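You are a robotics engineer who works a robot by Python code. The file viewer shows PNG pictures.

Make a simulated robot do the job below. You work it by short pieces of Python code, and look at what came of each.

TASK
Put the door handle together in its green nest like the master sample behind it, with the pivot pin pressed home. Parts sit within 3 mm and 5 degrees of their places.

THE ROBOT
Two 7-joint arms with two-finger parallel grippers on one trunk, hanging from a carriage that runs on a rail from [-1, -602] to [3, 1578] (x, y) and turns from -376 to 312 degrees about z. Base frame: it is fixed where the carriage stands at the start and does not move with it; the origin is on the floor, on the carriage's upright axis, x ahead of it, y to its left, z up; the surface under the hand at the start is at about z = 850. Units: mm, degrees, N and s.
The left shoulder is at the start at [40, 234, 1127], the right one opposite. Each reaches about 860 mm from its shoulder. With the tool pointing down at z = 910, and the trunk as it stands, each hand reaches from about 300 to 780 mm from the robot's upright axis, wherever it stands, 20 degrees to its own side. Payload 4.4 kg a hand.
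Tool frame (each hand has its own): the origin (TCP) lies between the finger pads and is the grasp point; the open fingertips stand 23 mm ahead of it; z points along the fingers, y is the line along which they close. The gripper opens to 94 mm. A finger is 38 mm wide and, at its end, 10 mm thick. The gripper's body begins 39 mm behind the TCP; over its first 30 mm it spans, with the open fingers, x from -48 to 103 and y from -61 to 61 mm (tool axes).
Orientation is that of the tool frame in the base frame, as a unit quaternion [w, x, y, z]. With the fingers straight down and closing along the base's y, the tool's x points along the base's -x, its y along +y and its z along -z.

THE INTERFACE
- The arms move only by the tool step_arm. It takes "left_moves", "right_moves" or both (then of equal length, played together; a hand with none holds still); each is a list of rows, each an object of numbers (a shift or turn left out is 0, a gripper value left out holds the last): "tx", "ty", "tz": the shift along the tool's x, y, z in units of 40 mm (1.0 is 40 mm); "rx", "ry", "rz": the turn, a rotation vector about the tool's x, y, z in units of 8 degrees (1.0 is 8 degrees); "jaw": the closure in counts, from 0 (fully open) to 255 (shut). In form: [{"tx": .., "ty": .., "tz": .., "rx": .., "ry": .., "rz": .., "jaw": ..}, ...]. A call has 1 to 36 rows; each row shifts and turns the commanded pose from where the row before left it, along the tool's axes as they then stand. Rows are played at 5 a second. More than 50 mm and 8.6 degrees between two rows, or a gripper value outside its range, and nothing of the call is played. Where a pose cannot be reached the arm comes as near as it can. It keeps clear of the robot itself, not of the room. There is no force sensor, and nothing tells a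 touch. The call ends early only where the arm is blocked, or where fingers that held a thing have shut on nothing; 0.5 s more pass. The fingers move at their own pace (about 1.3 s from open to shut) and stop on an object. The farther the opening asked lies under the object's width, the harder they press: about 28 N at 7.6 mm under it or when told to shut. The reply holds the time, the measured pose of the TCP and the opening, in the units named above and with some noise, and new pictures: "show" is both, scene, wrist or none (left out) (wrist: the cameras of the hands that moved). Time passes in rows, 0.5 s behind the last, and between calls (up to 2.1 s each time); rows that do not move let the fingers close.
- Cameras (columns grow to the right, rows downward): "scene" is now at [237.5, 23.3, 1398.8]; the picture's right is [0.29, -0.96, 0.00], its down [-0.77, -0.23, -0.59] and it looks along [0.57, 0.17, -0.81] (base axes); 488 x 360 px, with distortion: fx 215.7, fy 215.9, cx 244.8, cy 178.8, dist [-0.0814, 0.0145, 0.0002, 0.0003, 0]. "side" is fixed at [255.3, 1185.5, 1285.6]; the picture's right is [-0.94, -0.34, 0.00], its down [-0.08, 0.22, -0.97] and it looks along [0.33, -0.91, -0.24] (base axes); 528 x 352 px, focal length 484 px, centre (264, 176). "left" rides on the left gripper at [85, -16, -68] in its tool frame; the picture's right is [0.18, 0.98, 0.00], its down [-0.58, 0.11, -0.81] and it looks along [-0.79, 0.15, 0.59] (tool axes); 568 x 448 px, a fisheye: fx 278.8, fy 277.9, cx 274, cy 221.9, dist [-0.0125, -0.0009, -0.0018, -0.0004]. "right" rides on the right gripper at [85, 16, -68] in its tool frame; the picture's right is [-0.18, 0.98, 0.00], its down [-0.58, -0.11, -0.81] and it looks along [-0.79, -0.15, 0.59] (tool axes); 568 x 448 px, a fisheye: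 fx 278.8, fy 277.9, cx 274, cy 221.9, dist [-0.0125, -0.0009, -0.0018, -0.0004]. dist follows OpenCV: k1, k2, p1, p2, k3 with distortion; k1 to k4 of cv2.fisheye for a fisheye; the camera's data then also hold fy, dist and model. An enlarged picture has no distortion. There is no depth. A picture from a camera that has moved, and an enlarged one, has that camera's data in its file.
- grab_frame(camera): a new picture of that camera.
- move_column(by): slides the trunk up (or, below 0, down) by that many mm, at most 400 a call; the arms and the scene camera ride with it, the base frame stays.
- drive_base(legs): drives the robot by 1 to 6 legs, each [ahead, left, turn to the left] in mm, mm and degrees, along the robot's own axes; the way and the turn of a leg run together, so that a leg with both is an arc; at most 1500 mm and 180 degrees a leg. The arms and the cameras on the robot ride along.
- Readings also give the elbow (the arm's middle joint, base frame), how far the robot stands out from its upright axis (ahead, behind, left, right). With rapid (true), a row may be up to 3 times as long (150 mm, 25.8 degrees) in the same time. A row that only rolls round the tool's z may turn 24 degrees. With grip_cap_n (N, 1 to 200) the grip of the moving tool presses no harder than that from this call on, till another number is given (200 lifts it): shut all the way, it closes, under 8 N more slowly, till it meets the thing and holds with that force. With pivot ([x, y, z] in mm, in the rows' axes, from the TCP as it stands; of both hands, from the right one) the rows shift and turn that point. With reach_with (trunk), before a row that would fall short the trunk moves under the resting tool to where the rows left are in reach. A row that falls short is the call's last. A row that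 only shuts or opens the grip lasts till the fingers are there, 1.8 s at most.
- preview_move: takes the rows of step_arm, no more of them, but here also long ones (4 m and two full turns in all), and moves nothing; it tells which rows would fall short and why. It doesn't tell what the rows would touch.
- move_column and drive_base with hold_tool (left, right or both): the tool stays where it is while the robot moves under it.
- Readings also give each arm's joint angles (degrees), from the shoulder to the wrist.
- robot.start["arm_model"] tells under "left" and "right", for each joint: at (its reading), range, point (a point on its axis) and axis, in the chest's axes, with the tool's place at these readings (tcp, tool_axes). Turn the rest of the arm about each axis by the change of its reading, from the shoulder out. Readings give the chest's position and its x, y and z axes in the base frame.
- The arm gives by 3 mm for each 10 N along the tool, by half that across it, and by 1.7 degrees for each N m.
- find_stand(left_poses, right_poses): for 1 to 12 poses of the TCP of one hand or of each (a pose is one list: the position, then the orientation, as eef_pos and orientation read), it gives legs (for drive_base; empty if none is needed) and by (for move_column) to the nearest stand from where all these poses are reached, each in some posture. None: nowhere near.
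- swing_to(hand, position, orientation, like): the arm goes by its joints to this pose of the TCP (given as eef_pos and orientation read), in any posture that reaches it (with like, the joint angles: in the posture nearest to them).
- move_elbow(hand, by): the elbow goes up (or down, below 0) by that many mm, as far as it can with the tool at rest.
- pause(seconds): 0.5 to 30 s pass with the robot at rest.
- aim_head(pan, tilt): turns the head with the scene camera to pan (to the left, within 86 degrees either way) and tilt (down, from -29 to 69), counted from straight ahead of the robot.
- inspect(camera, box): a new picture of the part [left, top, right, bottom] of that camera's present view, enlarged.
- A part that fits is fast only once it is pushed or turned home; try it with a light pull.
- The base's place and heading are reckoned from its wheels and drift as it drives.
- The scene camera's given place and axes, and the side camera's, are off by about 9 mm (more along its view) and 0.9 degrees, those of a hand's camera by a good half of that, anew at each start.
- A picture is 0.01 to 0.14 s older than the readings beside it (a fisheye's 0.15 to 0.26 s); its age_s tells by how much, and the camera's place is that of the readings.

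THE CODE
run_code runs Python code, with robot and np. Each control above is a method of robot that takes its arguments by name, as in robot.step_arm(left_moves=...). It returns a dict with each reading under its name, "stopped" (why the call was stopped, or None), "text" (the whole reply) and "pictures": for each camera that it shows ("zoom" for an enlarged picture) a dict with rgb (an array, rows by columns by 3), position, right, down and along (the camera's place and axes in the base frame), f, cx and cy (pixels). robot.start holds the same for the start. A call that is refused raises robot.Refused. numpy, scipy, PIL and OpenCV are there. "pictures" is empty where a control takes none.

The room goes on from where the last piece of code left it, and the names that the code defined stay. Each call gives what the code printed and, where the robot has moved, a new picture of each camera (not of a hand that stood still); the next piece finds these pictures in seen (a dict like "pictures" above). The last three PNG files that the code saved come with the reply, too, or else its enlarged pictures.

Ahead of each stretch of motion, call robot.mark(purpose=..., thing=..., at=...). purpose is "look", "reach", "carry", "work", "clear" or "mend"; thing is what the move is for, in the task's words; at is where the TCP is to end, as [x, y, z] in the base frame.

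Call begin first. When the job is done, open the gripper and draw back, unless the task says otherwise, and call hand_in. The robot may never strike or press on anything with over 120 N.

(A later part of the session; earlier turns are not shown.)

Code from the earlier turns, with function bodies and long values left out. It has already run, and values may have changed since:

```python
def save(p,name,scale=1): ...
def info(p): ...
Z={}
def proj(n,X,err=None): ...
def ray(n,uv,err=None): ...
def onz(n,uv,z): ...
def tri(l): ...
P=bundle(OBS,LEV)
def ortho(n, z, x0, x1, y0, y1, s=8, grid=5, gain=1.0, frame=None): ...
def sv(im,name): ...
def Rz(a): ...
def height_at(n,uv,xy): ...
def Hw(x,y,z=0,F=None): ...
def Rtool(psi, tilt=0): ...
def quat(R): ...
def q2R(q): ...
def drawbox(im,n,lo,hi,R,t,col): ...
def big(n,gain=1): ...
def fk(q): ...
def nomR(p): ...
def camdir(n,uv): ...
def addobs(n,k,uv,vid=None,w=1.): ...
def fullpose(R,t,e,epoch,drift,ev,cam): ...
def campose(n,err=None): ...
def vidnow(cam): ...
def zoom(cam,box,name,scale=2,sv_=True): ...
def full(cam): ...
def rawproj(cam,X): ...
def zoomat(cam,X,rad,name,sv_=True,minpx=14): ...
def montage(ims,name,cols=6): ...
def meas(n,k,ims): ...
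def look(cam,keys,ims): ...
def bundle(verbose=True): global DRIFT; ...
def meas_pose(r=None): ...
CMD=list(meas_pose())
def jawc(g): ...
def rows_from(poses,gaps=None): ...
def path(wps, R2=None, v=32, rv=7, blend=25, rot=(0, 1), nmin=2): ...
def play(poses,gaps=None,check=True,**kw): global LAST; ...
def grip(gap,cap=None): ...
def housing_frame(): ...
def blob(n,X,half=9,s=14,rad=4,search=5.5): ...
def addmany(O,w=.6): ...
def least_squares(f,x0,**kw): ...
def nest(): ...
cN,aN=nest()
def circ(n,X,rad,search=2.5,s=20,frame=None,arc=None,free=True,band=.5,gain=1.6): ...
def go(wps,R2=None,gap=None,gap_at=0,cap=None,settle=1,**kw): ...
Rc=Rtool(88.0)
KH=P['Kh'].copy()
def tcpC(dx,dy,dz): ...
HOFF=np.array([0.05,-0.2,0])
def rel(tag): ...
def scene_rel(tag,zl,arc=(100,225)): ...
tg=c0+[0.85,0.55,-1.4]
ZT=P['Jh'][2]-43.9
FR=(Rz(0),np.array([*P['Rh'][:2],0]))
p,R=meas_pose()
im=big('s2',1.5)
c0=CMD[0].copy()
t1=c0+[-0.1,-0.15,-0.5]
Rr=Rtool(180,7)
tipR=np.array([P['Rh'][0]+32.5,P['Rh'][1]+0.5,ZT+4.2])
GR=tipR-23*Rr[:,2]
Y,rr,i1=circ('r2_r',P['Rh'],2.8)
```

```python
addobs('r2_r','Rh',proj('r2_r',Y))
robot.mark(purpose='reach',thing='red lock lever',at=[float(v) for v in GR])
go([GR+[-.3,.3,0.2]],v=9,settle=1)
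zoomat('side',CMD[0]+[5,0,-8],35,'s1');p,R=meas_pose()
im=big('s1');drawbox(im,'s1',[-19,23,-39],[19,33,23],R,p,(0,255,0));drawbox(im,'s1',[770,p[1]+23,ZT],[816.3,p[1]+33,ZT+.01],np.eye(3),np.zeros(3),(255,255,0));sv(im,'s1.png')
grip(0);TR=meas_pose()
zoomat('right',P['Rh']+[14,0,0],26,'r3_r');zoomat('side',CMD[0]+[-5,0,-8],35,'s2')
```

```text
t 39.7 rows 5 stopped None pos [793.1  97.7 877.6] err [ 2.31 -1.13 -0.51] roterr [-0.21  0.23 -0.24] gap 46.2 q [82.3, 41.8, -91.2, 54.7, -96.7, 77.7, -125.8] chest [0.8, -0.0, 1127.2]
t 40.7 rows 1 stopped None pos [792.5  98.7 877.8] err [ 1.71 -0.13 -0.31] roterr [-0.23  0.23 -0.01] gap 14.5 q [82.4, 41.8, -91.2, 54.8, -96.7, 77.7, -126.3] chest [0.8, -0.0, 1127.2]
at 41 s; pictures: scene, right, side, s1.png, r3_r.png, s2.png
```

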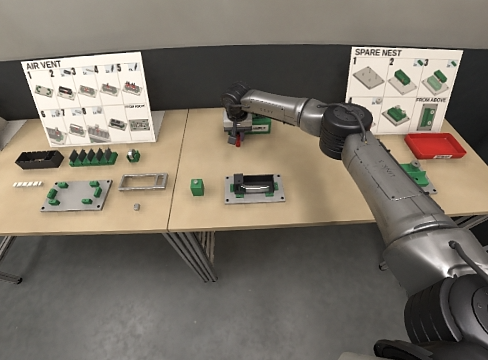

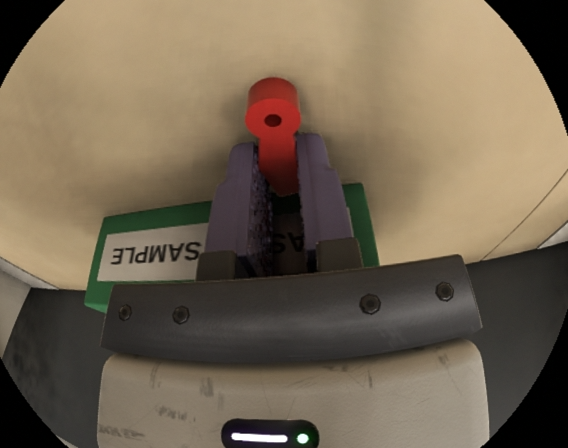

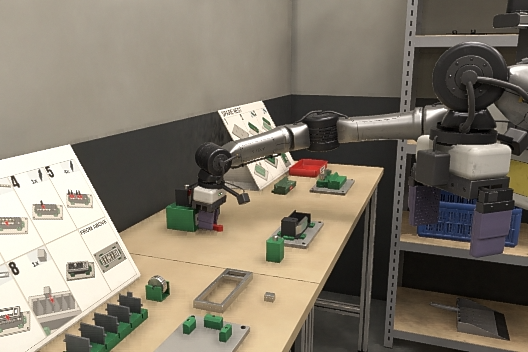

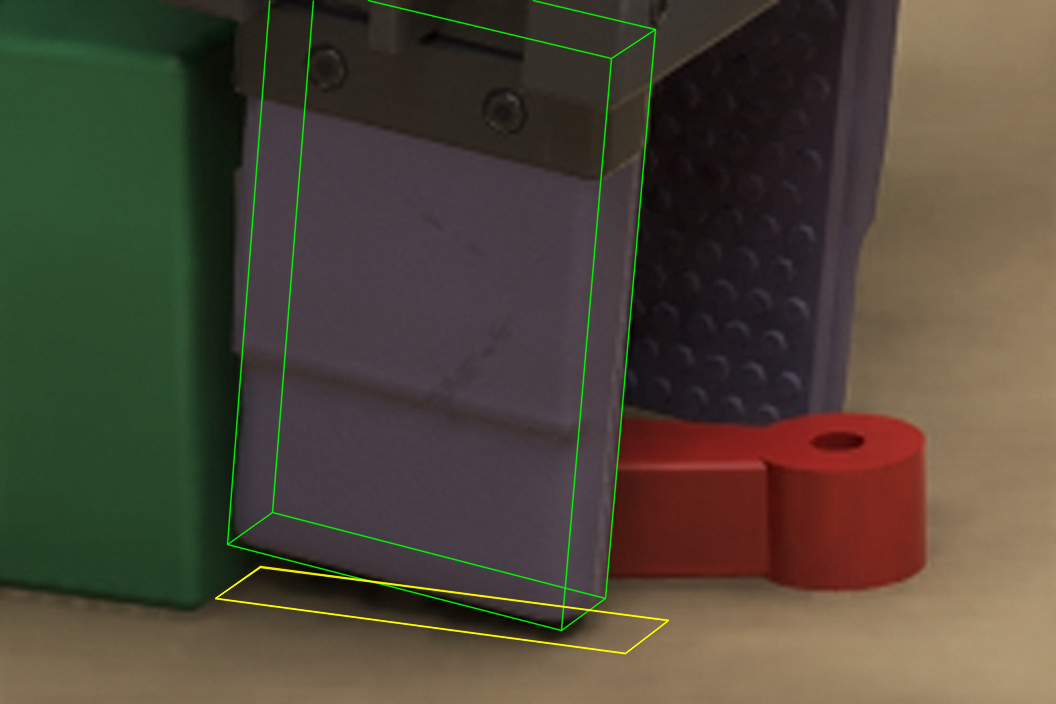

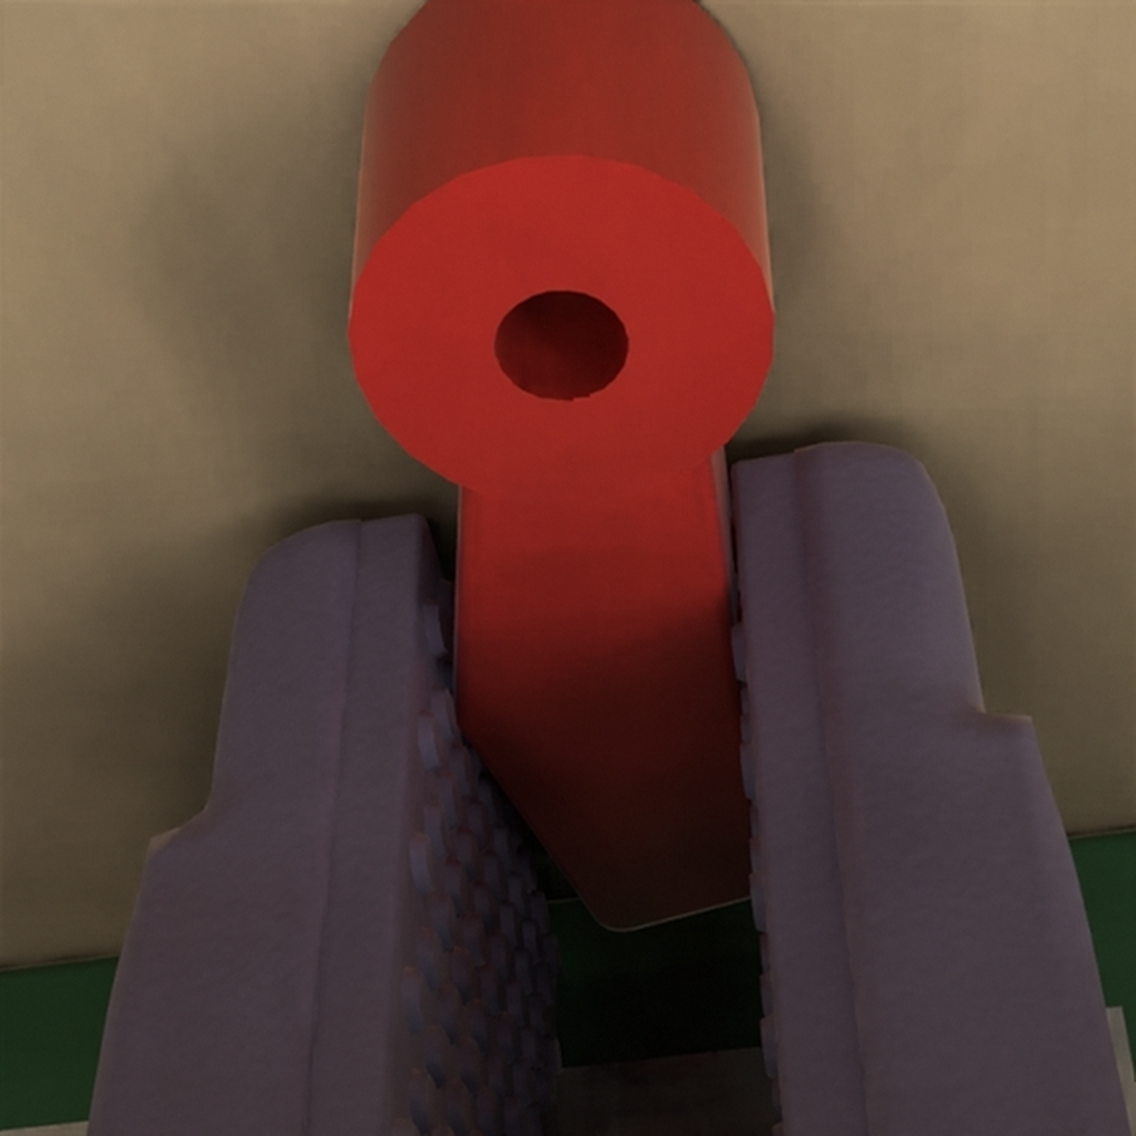

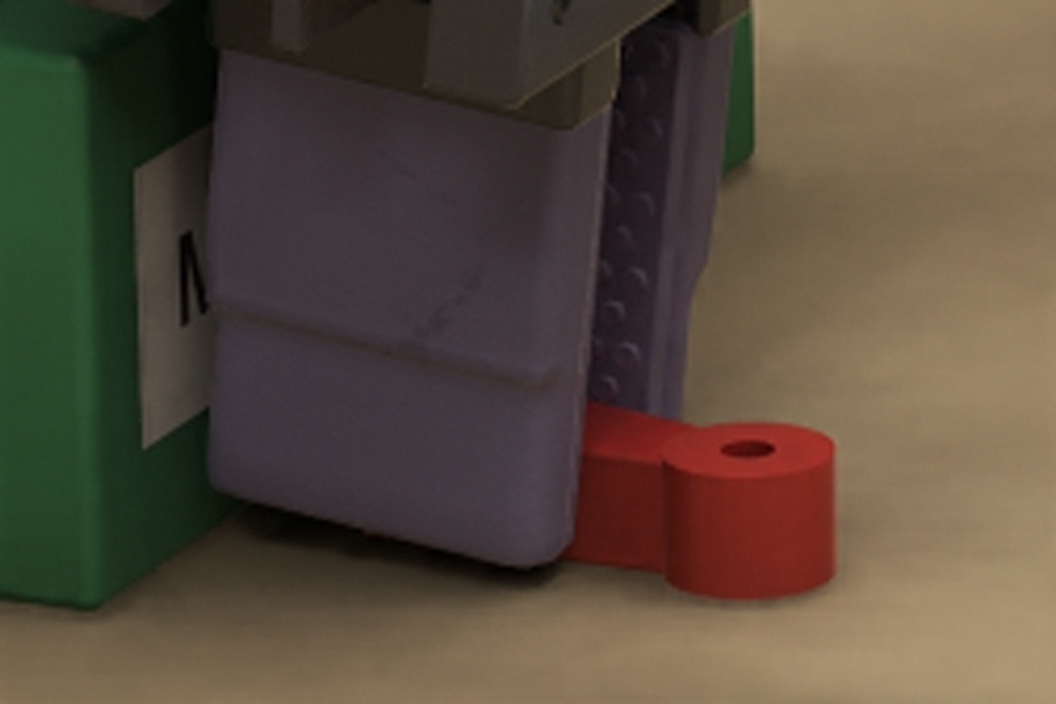

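```python
Y0=onz('r3_r',(562,345),P['Rh'][2]);YR,rr,_=circ('r3_r',Y0,2.8);print(YR,rr,circ('r3_r',YR,8.85,arc=(50,310))[:2],tri([('r3_r',(562,345)),('s2',(748,448))]))
inR=TR[1].T@(YR-TR[0]);print(inR,'tip',onz('r3_r',(617,930),YR[2])-YR)
Rq=Rtool(75.0,7);KH=P['Kh'].copy();zR=885.8+(P['Rh'][2]-ZT)
def tcpR(dx,dy,dz): return np.array([KH[0]+dx,KH[1]+dy,zR+dz])-Rq@inR
T0=tcpR(0,0,0);print(T0,zR)
for c in([19,7.3,23],[19,7.3,4],[19,-7.3,4],[26,49,-39]): print(c,T0+Rq@np.array(c)-KH)
robot.mark(purpose='carry',thing='red lock lever',at=[float(v) for v in T0])
go([CMD[0]+[-32,-3,78],tcpR(-30,-12,46),tcpR(-26,-4,3)],Rq,blend=30,rot=(.18,.88),v=32,rv=8.2,settle=2)
p,R=meas_pose();L=p+R@inR
zoomat('right',L,13,'r5_r',sv_=False);Y,rr,i1=circ('r5_r',L,2.8,search=3);print(L,Y,rr)
zoomat('right',KH,12,'k8_r',sv_=False);YK,rr,i2=circ('k8_r',KH,2.95);print(YK,rr)
montage([i1,i2],'o1.png');zoomat('side',KH+[-15,0,-10],22,'s1');zoomat('scene',KH+[-12,-15,-10],30,'s2')
```

```text
[759.92 100.7  863.41] 2.8218378870013003 (array([759.9 , 100.7 , 863.41]), np.float64(8.991060160034632)) [758.85 100.85 864.31]
[34.05  2.05 10.44] tip [43.27 -4.63  0.  ]
[551.36  70.24 912.84] 898.3297875157207
[19, 7.3, 23] [  0.81 -17.26 -17.13]
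[19, 7.3, 4] [  1.4  -15.03   1.73]
[19, -7.3, 4] [-12.7  -11.25   1.73]
[26, 49, -39] [ 44.84 -14.05  43.56]
t 45.8 rows 25 stopped None pos [527.6  66.8 914.7] err [ 2.24  0.56 -1.14] roterr [-0.14 -0.17 -0.05] gap 14.4 q [82.6, 57.5, -90.3, 115.3, -93.8, 92.5, 22.9] chest [0.6, -0.4, 1132.5]
[538.07  97.64 900.14] [537.24  96.19 900.14] 2.8443663264630827
[561.1  100.55 904.82] 2.9809113641869747
at 46 s; pictures: scene, right, side, o1.png, s1.png, s2.png
```

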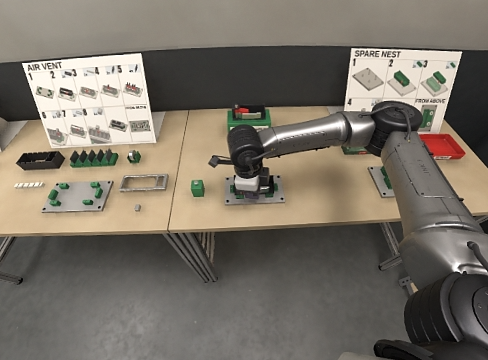

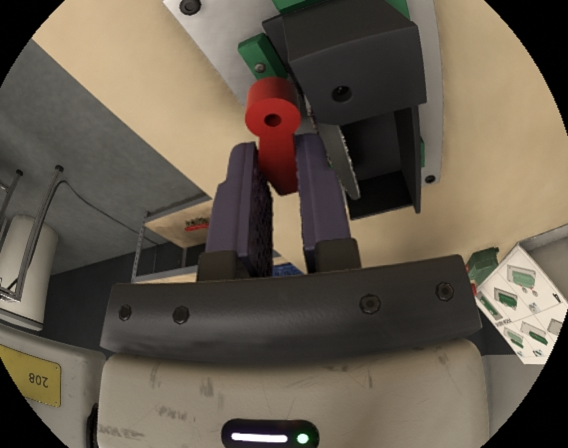

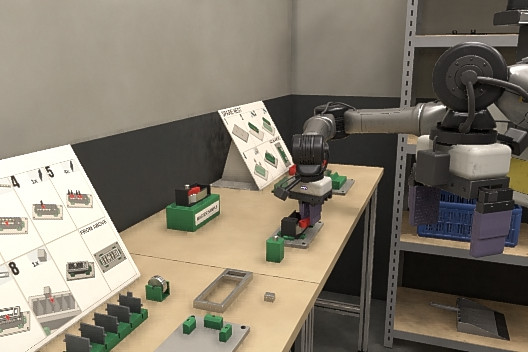

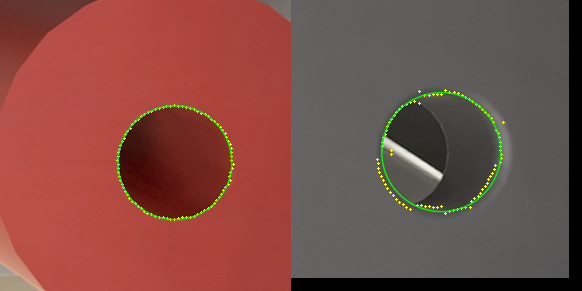

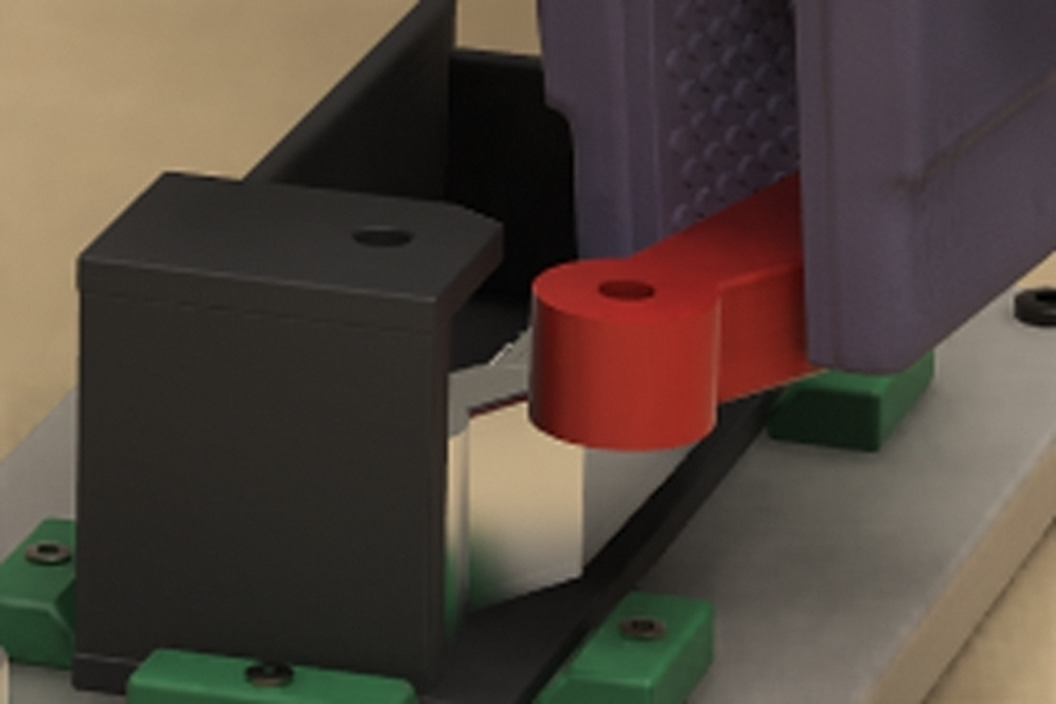

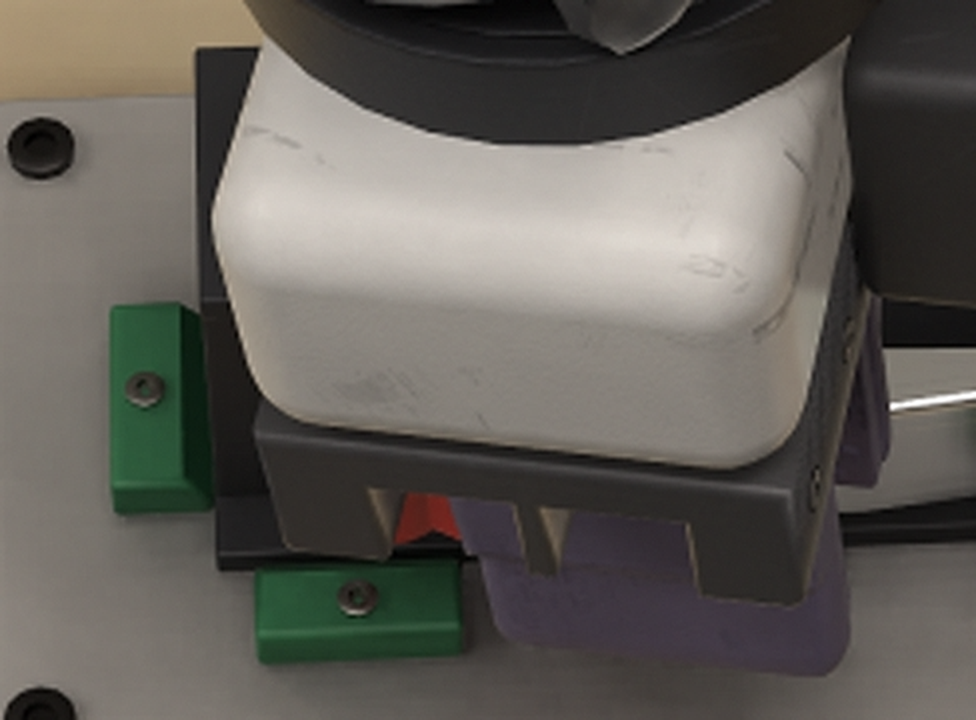

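```python
A=tri([('r5_r',proj('r5_r',Y)),('s1',(627,290))]);B=tri([('k8_r',proj('k8_r',YK+HOFF)),('s1',(383,236.5))]);print(A,B,B-A)
print('boss radius at that height',circ('r5_r',A,8.85,arc=(-70,130))[:2],circ('r5_r',A,2.8)[:2])
d=np.array(campose('s1')[1])[:2]-A[:2];d/=np.linalg.norm(d)
print('red top/bottom rim',height_at('s1',(626,320),A[:2]+8.85*d)[2],height_at('s1',(623,450),A[:2]+8.85*d)[2])
print('roof top/under',[height_at('s1',uv,B[:2]+[-9.8,-7.7])[2] for uv in((502,222),(502,260))],[height_at('s1',uv,B[:2]+[-9.8,15.4])[2] for uv in((437,300),(437,338))])
print('chrome kink top/bottom',[height_at('s1',uv,B[:2]+[-14.3,-19.5])[2] for uv in((581,575),)],'neck top',height_at('s1',(469,411),B[:2]+[-7,-5])[2])
zoomat('right',A+[8,-12,0],30,'r6_r',sv_=False)
FK=(Rz(aN),np.array([*B[:2],0]))
montage([ortho('r6_r',z,-45,30,-50,20,s=8,frame=FK,gain=1.8) for z in(B[2],A[2])],'o1.png')
zoomat('side',KH+[-15,0,-10],12,'s3',minpx=9)
```

```text
[537.98  97.25 901.03] [561.55 100.41 904.57] [23.57  3.16  3.54]
boss radius at that height (array([537.46,  96.81, 901.03]), np.float64(9.021082695188575)) (array([537.54,  96.86, 901.03]), np.float64(2.807381111205629))
red top/bottom rim 900.7561101878221 887.6081750289583
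roof top/under [np.float64(904.5965446875531), np.float64(900.7166519816483)] [np.float64(904.131157938439), np.float64(900.3141486382494)]
chrome kink top/bottom [np.float64(864.788927728307)] neck top 885.8081780834523
at 46 s; pictures: o1.png, s3.png
```

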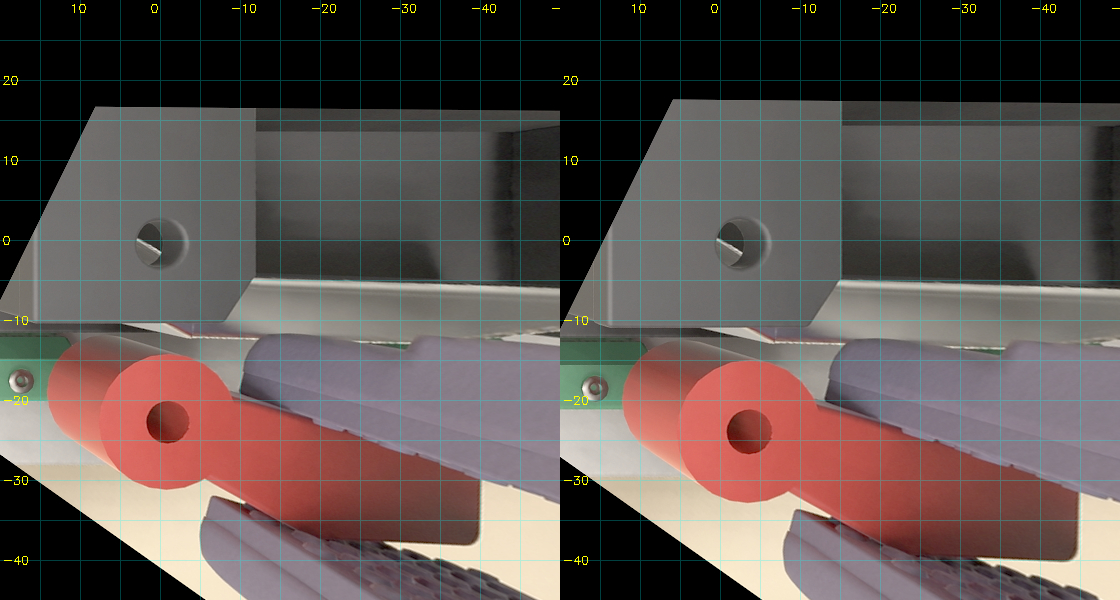

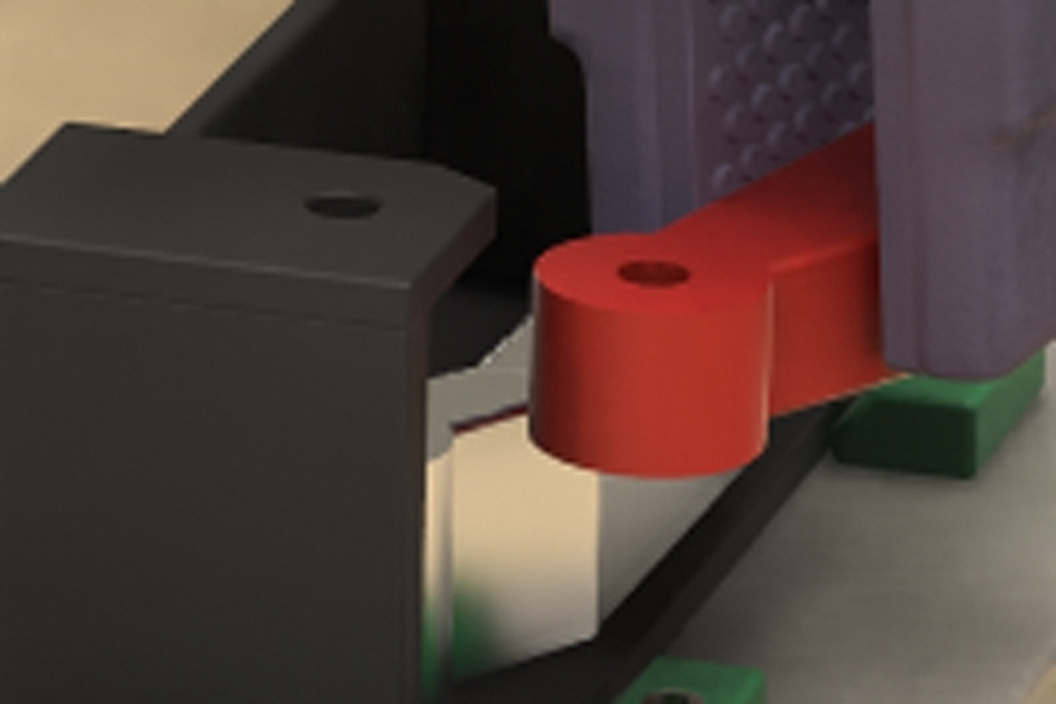

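```python
Rcam,tcam=campose('r5_r');A1=onz('r5_r',proj('r5_r',Y),901.0);inCam=Rcam.T@(A1-tcam);RB=B.copy()
c0=CMD[0].copy();tg=c0+[23.4,3.2,-1.3]
robot.mark(purpose='carry',thing='red lock lever',at=[float(v) for v in tg+[0,0,-1]])
t1=c0+[4.2,.5,-1.35]
play([(c0+[2,.2,-1.1],Rq),(t1,Rq),(t1,Rq)])
p,R=meas_pose();L=A+[4.2,.5,-1.3]
zoomat('right',L,13,'r7_r',sv_=False);Y,rr,i1=circ('r7_r',L,2.8,search=3)
zoomat('right',KH,12,'k9_r',sv_=False);YK,rr,i2=circ('k9_r',RB,2.95);print(Y,YK,YK-Y)
montage([i1,i2],'o1.png');zoomat('side',KH+[-15,0,-10],12,'s4',minpx=9)
```

```text
t 46.6 rows 3 stopped None pos [530.5  67.1 913. ] err [ 0.94  0.36 -1.49] roterr [-0.14 -0.17 -0.05] gap 14.4 q [82.5, 57.3, -90.3, 114.6, -93.8, 92.4, 22.3] chest [0.6, -0.4, 1132.5]
[540.31  97.72 899.73] [560.7  100.1  904.57] [20.39  2.38  4.84]
at 47 s; pictures: scene, right, side, o1.png, s4.png
```

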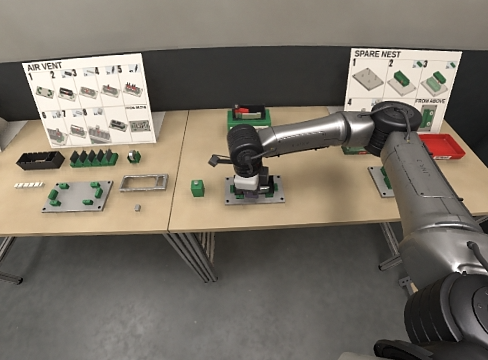

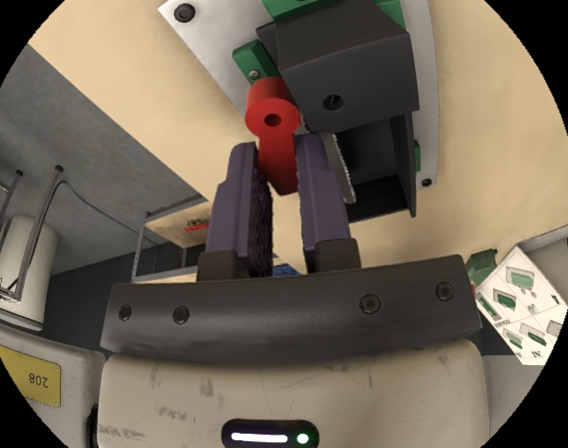

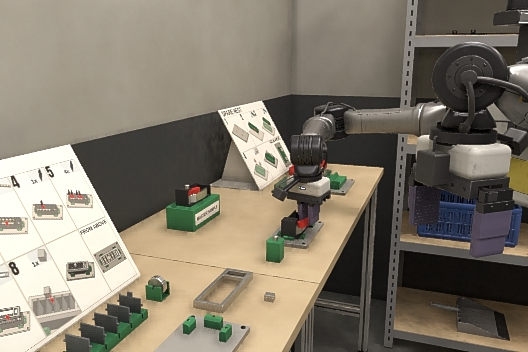

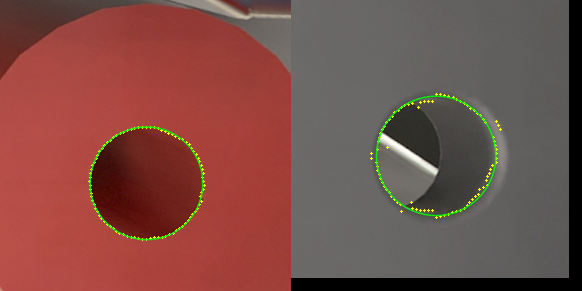

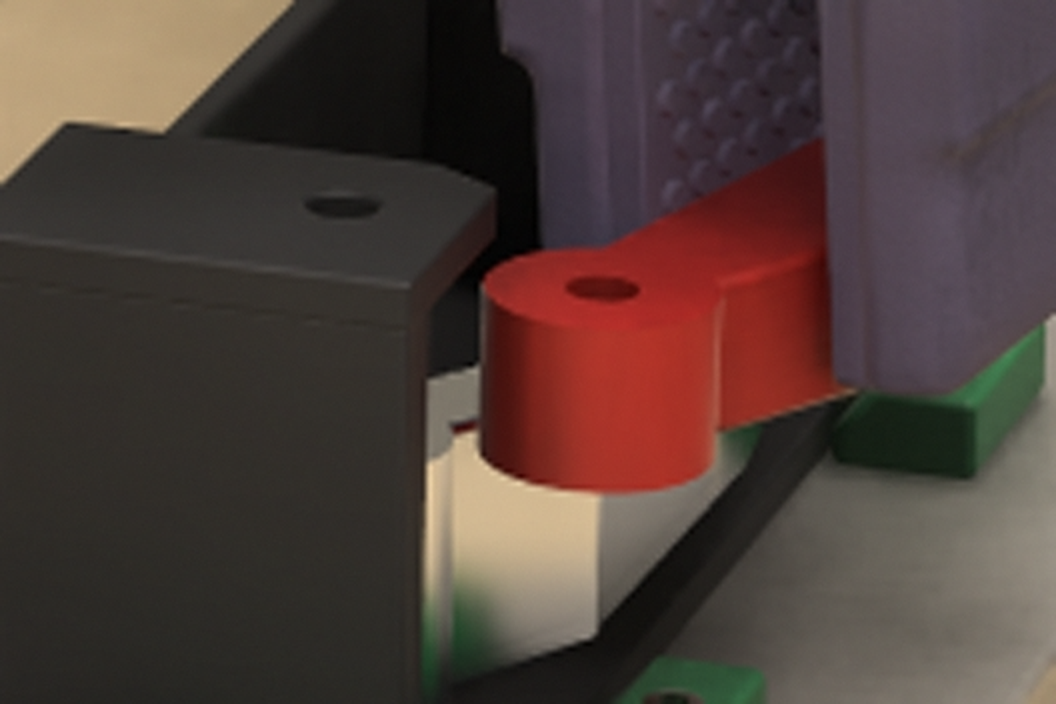

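```python
c1=CMD[0].copy();tg=c1+[18.9,2.2,0]
robot.mark(purpose='carry',thing='red lock lever',at=[float(v) for v in tg+[.5,.5,-1]])
go([tg],v=5,settle=2)
d,L,im=rel('d');zoomat('side',KH+[-15,0,-10],12,'s5',minpx=9)
zoomat('right',KH+[3,0,0],24,'k10_r',sv_=False)
FK=(Rz(aN),np.array([*L[:2],0]))
sv(ortho('k10_r',P['Kh'][2],-20,30,-25,20,s=20,frame=FK,gain=2),'o2.png');zoomat('scene',KH+[-5,-15,-10],30,'s2')
```

```text
t 48.1 rows 7 stopped None pos [550.   68.7 913.2] err [ 1.54 -0.24 -1.29] roterr [-0.14 -0.17 -0.05] gap 14.4 q [82.6, 57.1, -90.0, 111.1, -93.9, 92.4, 19.0] chest [0.6, -0.4, 1132.5]
roof hole [561.58  99.94 904.82] 3.0 held [560.61  99.14 900.27] to go [1.02 0.6  4.55]
at 48 s; pictures: scene, right, side, s5.png, o2.png, s2.png
```

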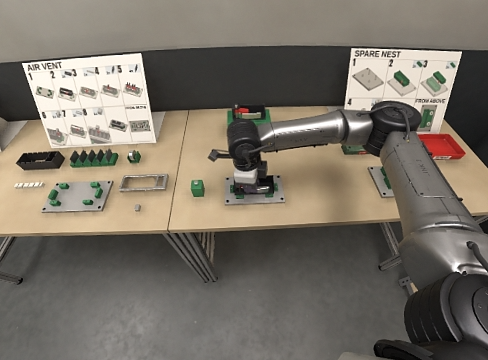

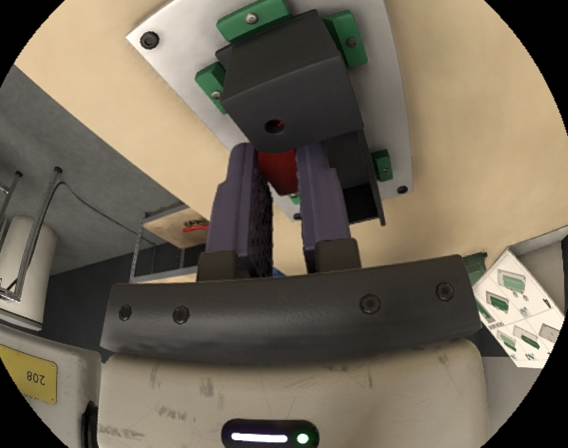

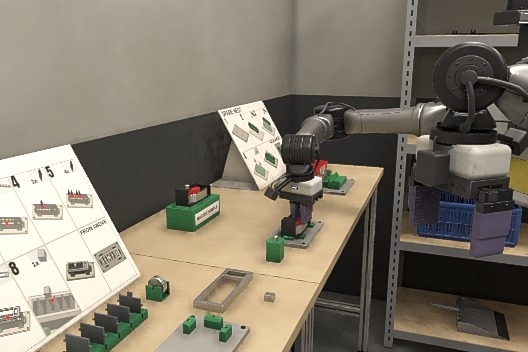

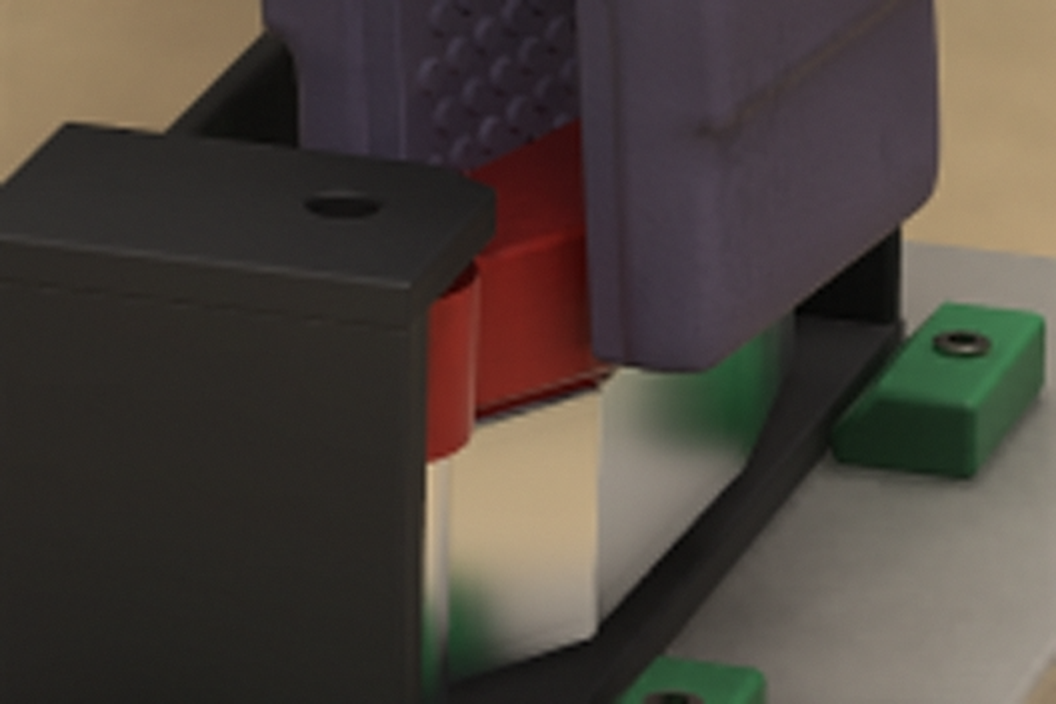

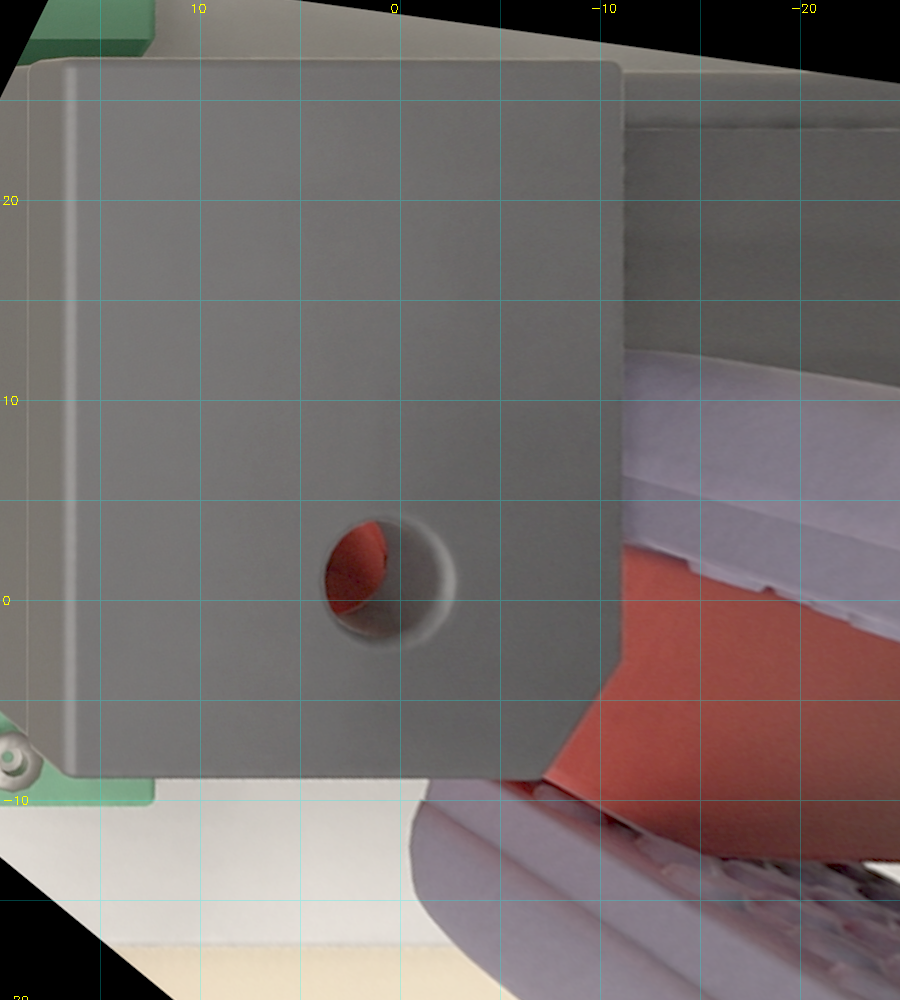

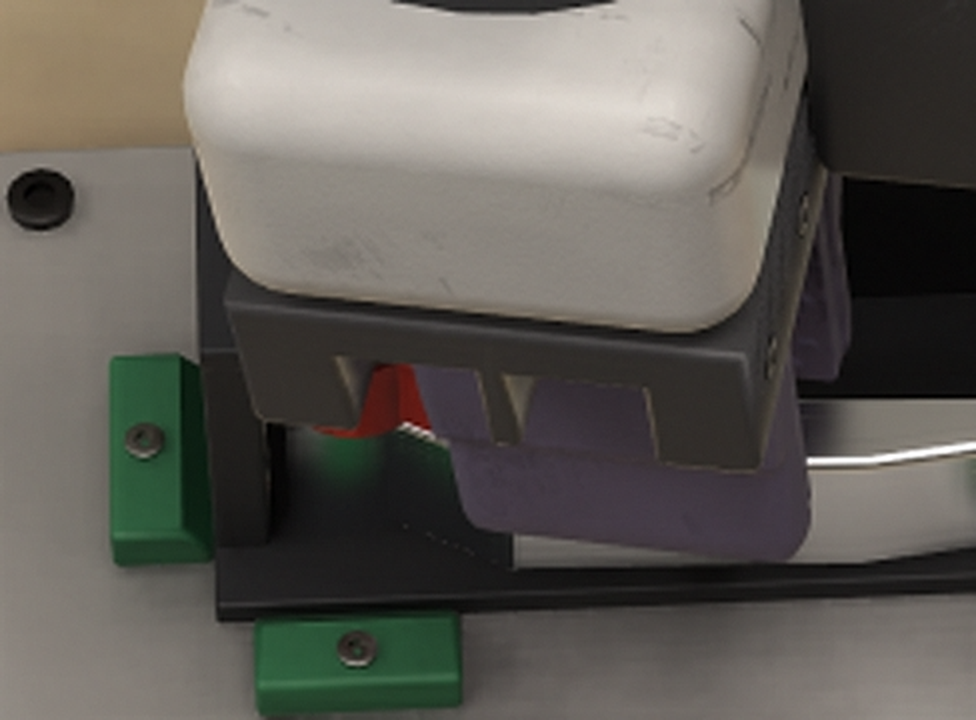

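```python
c1=CMD[0].copy();tg=c1+[1.2,1.15,-0.9]
robot.mark(purpose='carry',thing='red lock lever',at=[float(v) for v in tg])
play([(c1+[1.2,1.15,-.2],Rq),(tg,Rq),(tg,Rq),(tg,Rq)])
d,L,im=rel('e');zoomat('side',KH+[-15,0,-10],12,'s6',minpx=9)
zoomat('right',KH+[3,0,0],24,'k11_r',sv_=False)
FK=(Rz(aN),np.array([*L[:2],0]))
a=ortho('k11_r',L[2]+5.9,-15,30,-17,20,s=20,frame=FK,gain=2);b=ortho('k_e',L[2],-6,6,-10,4,s=30,grid=1,frame=FK,gain=2.5)
montage([a,b],'o2.png');zoomat('scene',KH+[-5,-15,-10],30,'s2')
```

```text
t 49.0 rows 4 stopped None pos [550.8  70.2 914.1] err [1.14 0.11 0.51] roterr [ 0.03 -0.19  0.04] gap 14.4 q [82.5, 56.9, -89.9, 110.8, -93.9, 92.3, 18.8] chest [0.7, -0.4, 1132.5]
roof hole [561.91 102.03 904.82] 2.91 held [561.67 101.43 898.8 ] to go [0.29 0.41 6.02]
at 49 s; pictures: scene, side, s6.png, o2.png, s2.png
```

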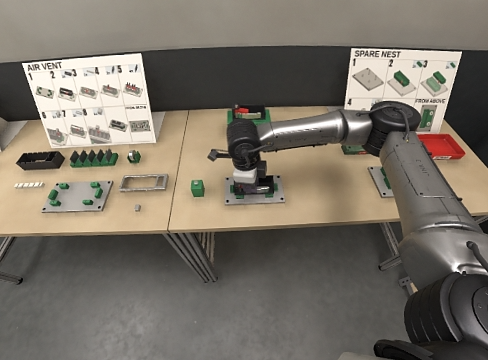

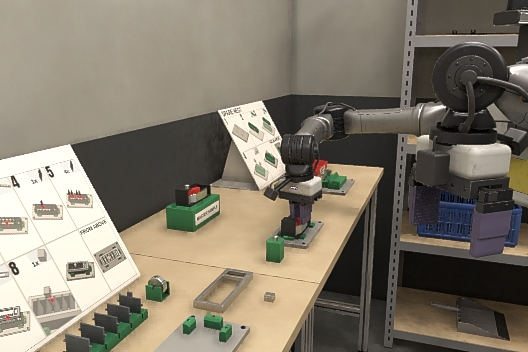

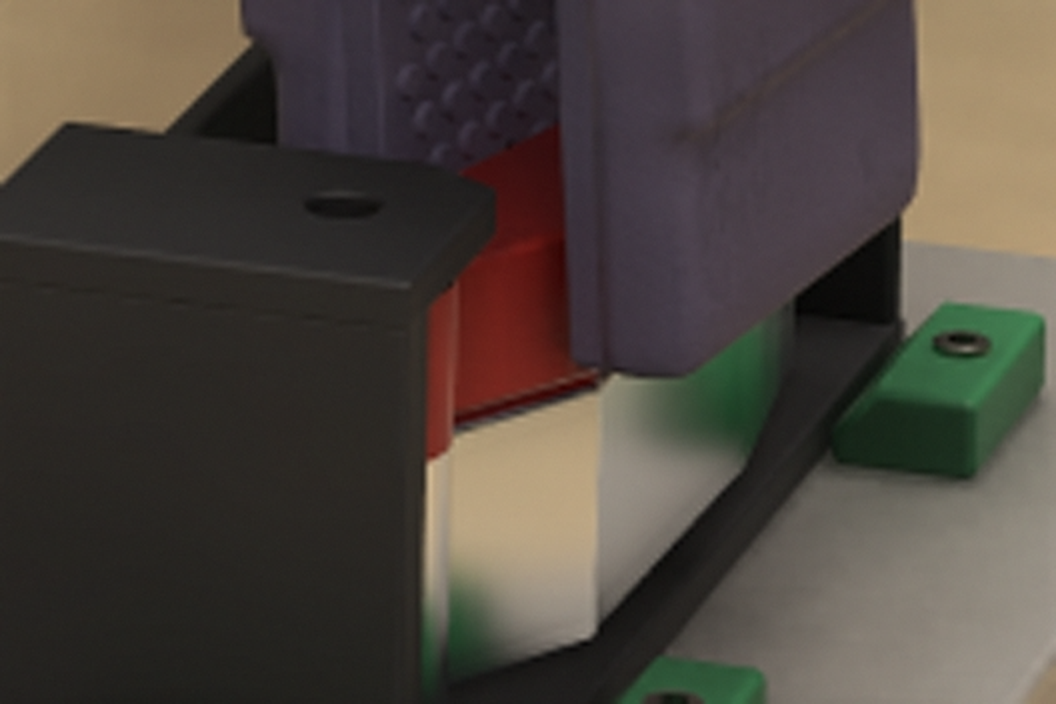

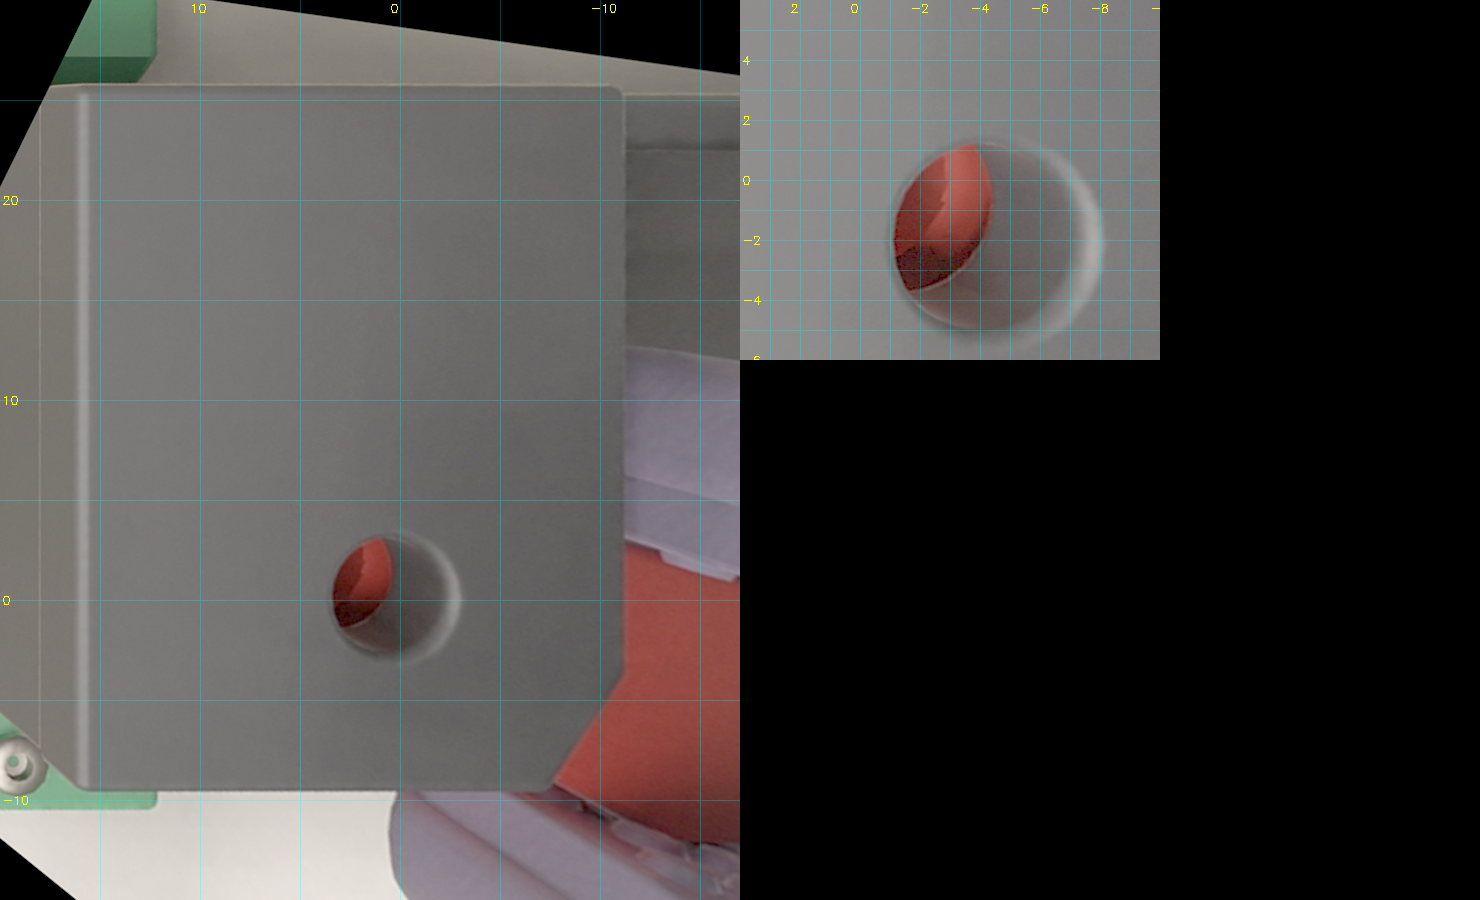

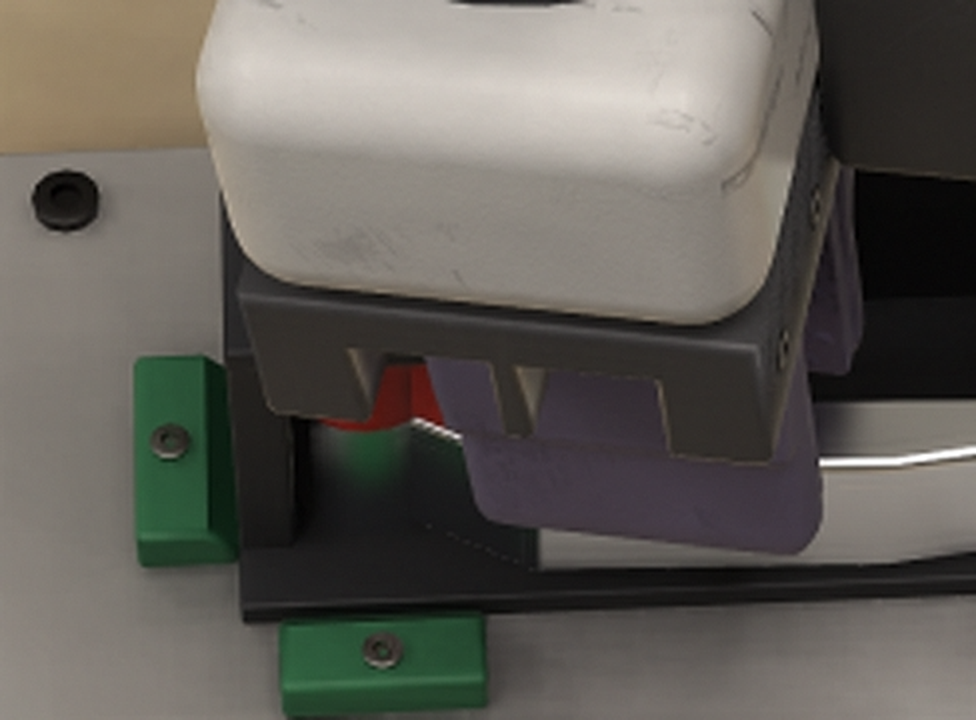

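```python
c0=CMD[0].copy()
robot.mark(purpose='clear',thing='red lock lever',at=[float(v) for v in c0+[0,0,40]])
grip(27)
Rn=Rtool(90);PIN=P['pin'].copy();print(PIN,np.mean([P[k] for k in('pFL','pFR','pNL','pNR')],0))
GP=np.array([PIN[0]-1.2,PIN[1]+.2,920.8])
robot.mark(purpose='reach',thing='pivot pin',at=[float(v) for v in GP])
go([c0+[0,-2,52],GP+[0,-4,40],GP+[0,0,17]],Rn,blend=24,rot=(.25,.9),v=26,settle=2)
zoomat('right',PIN,14,'p2_r',sv_=False);Y,rr,i1=circ('p2_r',PIN,6.9,search=3);print(Y,rr)
zoomat('side',PIN+[0,0,6],20,'s1');zoomat('scene',KH+[-3,-42,-18],58,'s2');zoomat('scene',PIN+[0,0,6],20,'s3',sv_=False)
zoomat('side',KH+[-15,0,-10],12,'s7',minpx=9,sv_=False)
montage([i1,np.array(Z['s3']['rgb']),np.array(Z['s7']['rgb']),np.array(Z['p2_r']['rgb'])],'o1.png',2)
```

```text
t 49.8 rows 1 stopped None pos [550.9  70.2 912. ] err [ 1.24  0.11 -1.59] roterr [ 0.05 -0.03  0.03] gap 27.6 q [82.4, 56.9, -90.0, 110.8, -94.0, 92.2, 18.8] chest [0.6, -0.4, 1132.4]
[565.87 226.87 905.84] [565.84 226.96 895.97]
t 52.5 rows 13 stopped None pos [567.6 227.5 937.6] err [ 2.93  0.43 -0.2 ] roterr [-0.24  0.08 -0.16] gap 27.6 q [85.0, 35.8, -87.5, 88.9, -94.0, 89.7, 3.1] chest [-0.0, 0.0, 1130.7]
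[564.24 227.07 905.84] 6.396286708011871
at 53 s; pictures: scene, right, side, s1.png, s2.png, o1.png
```

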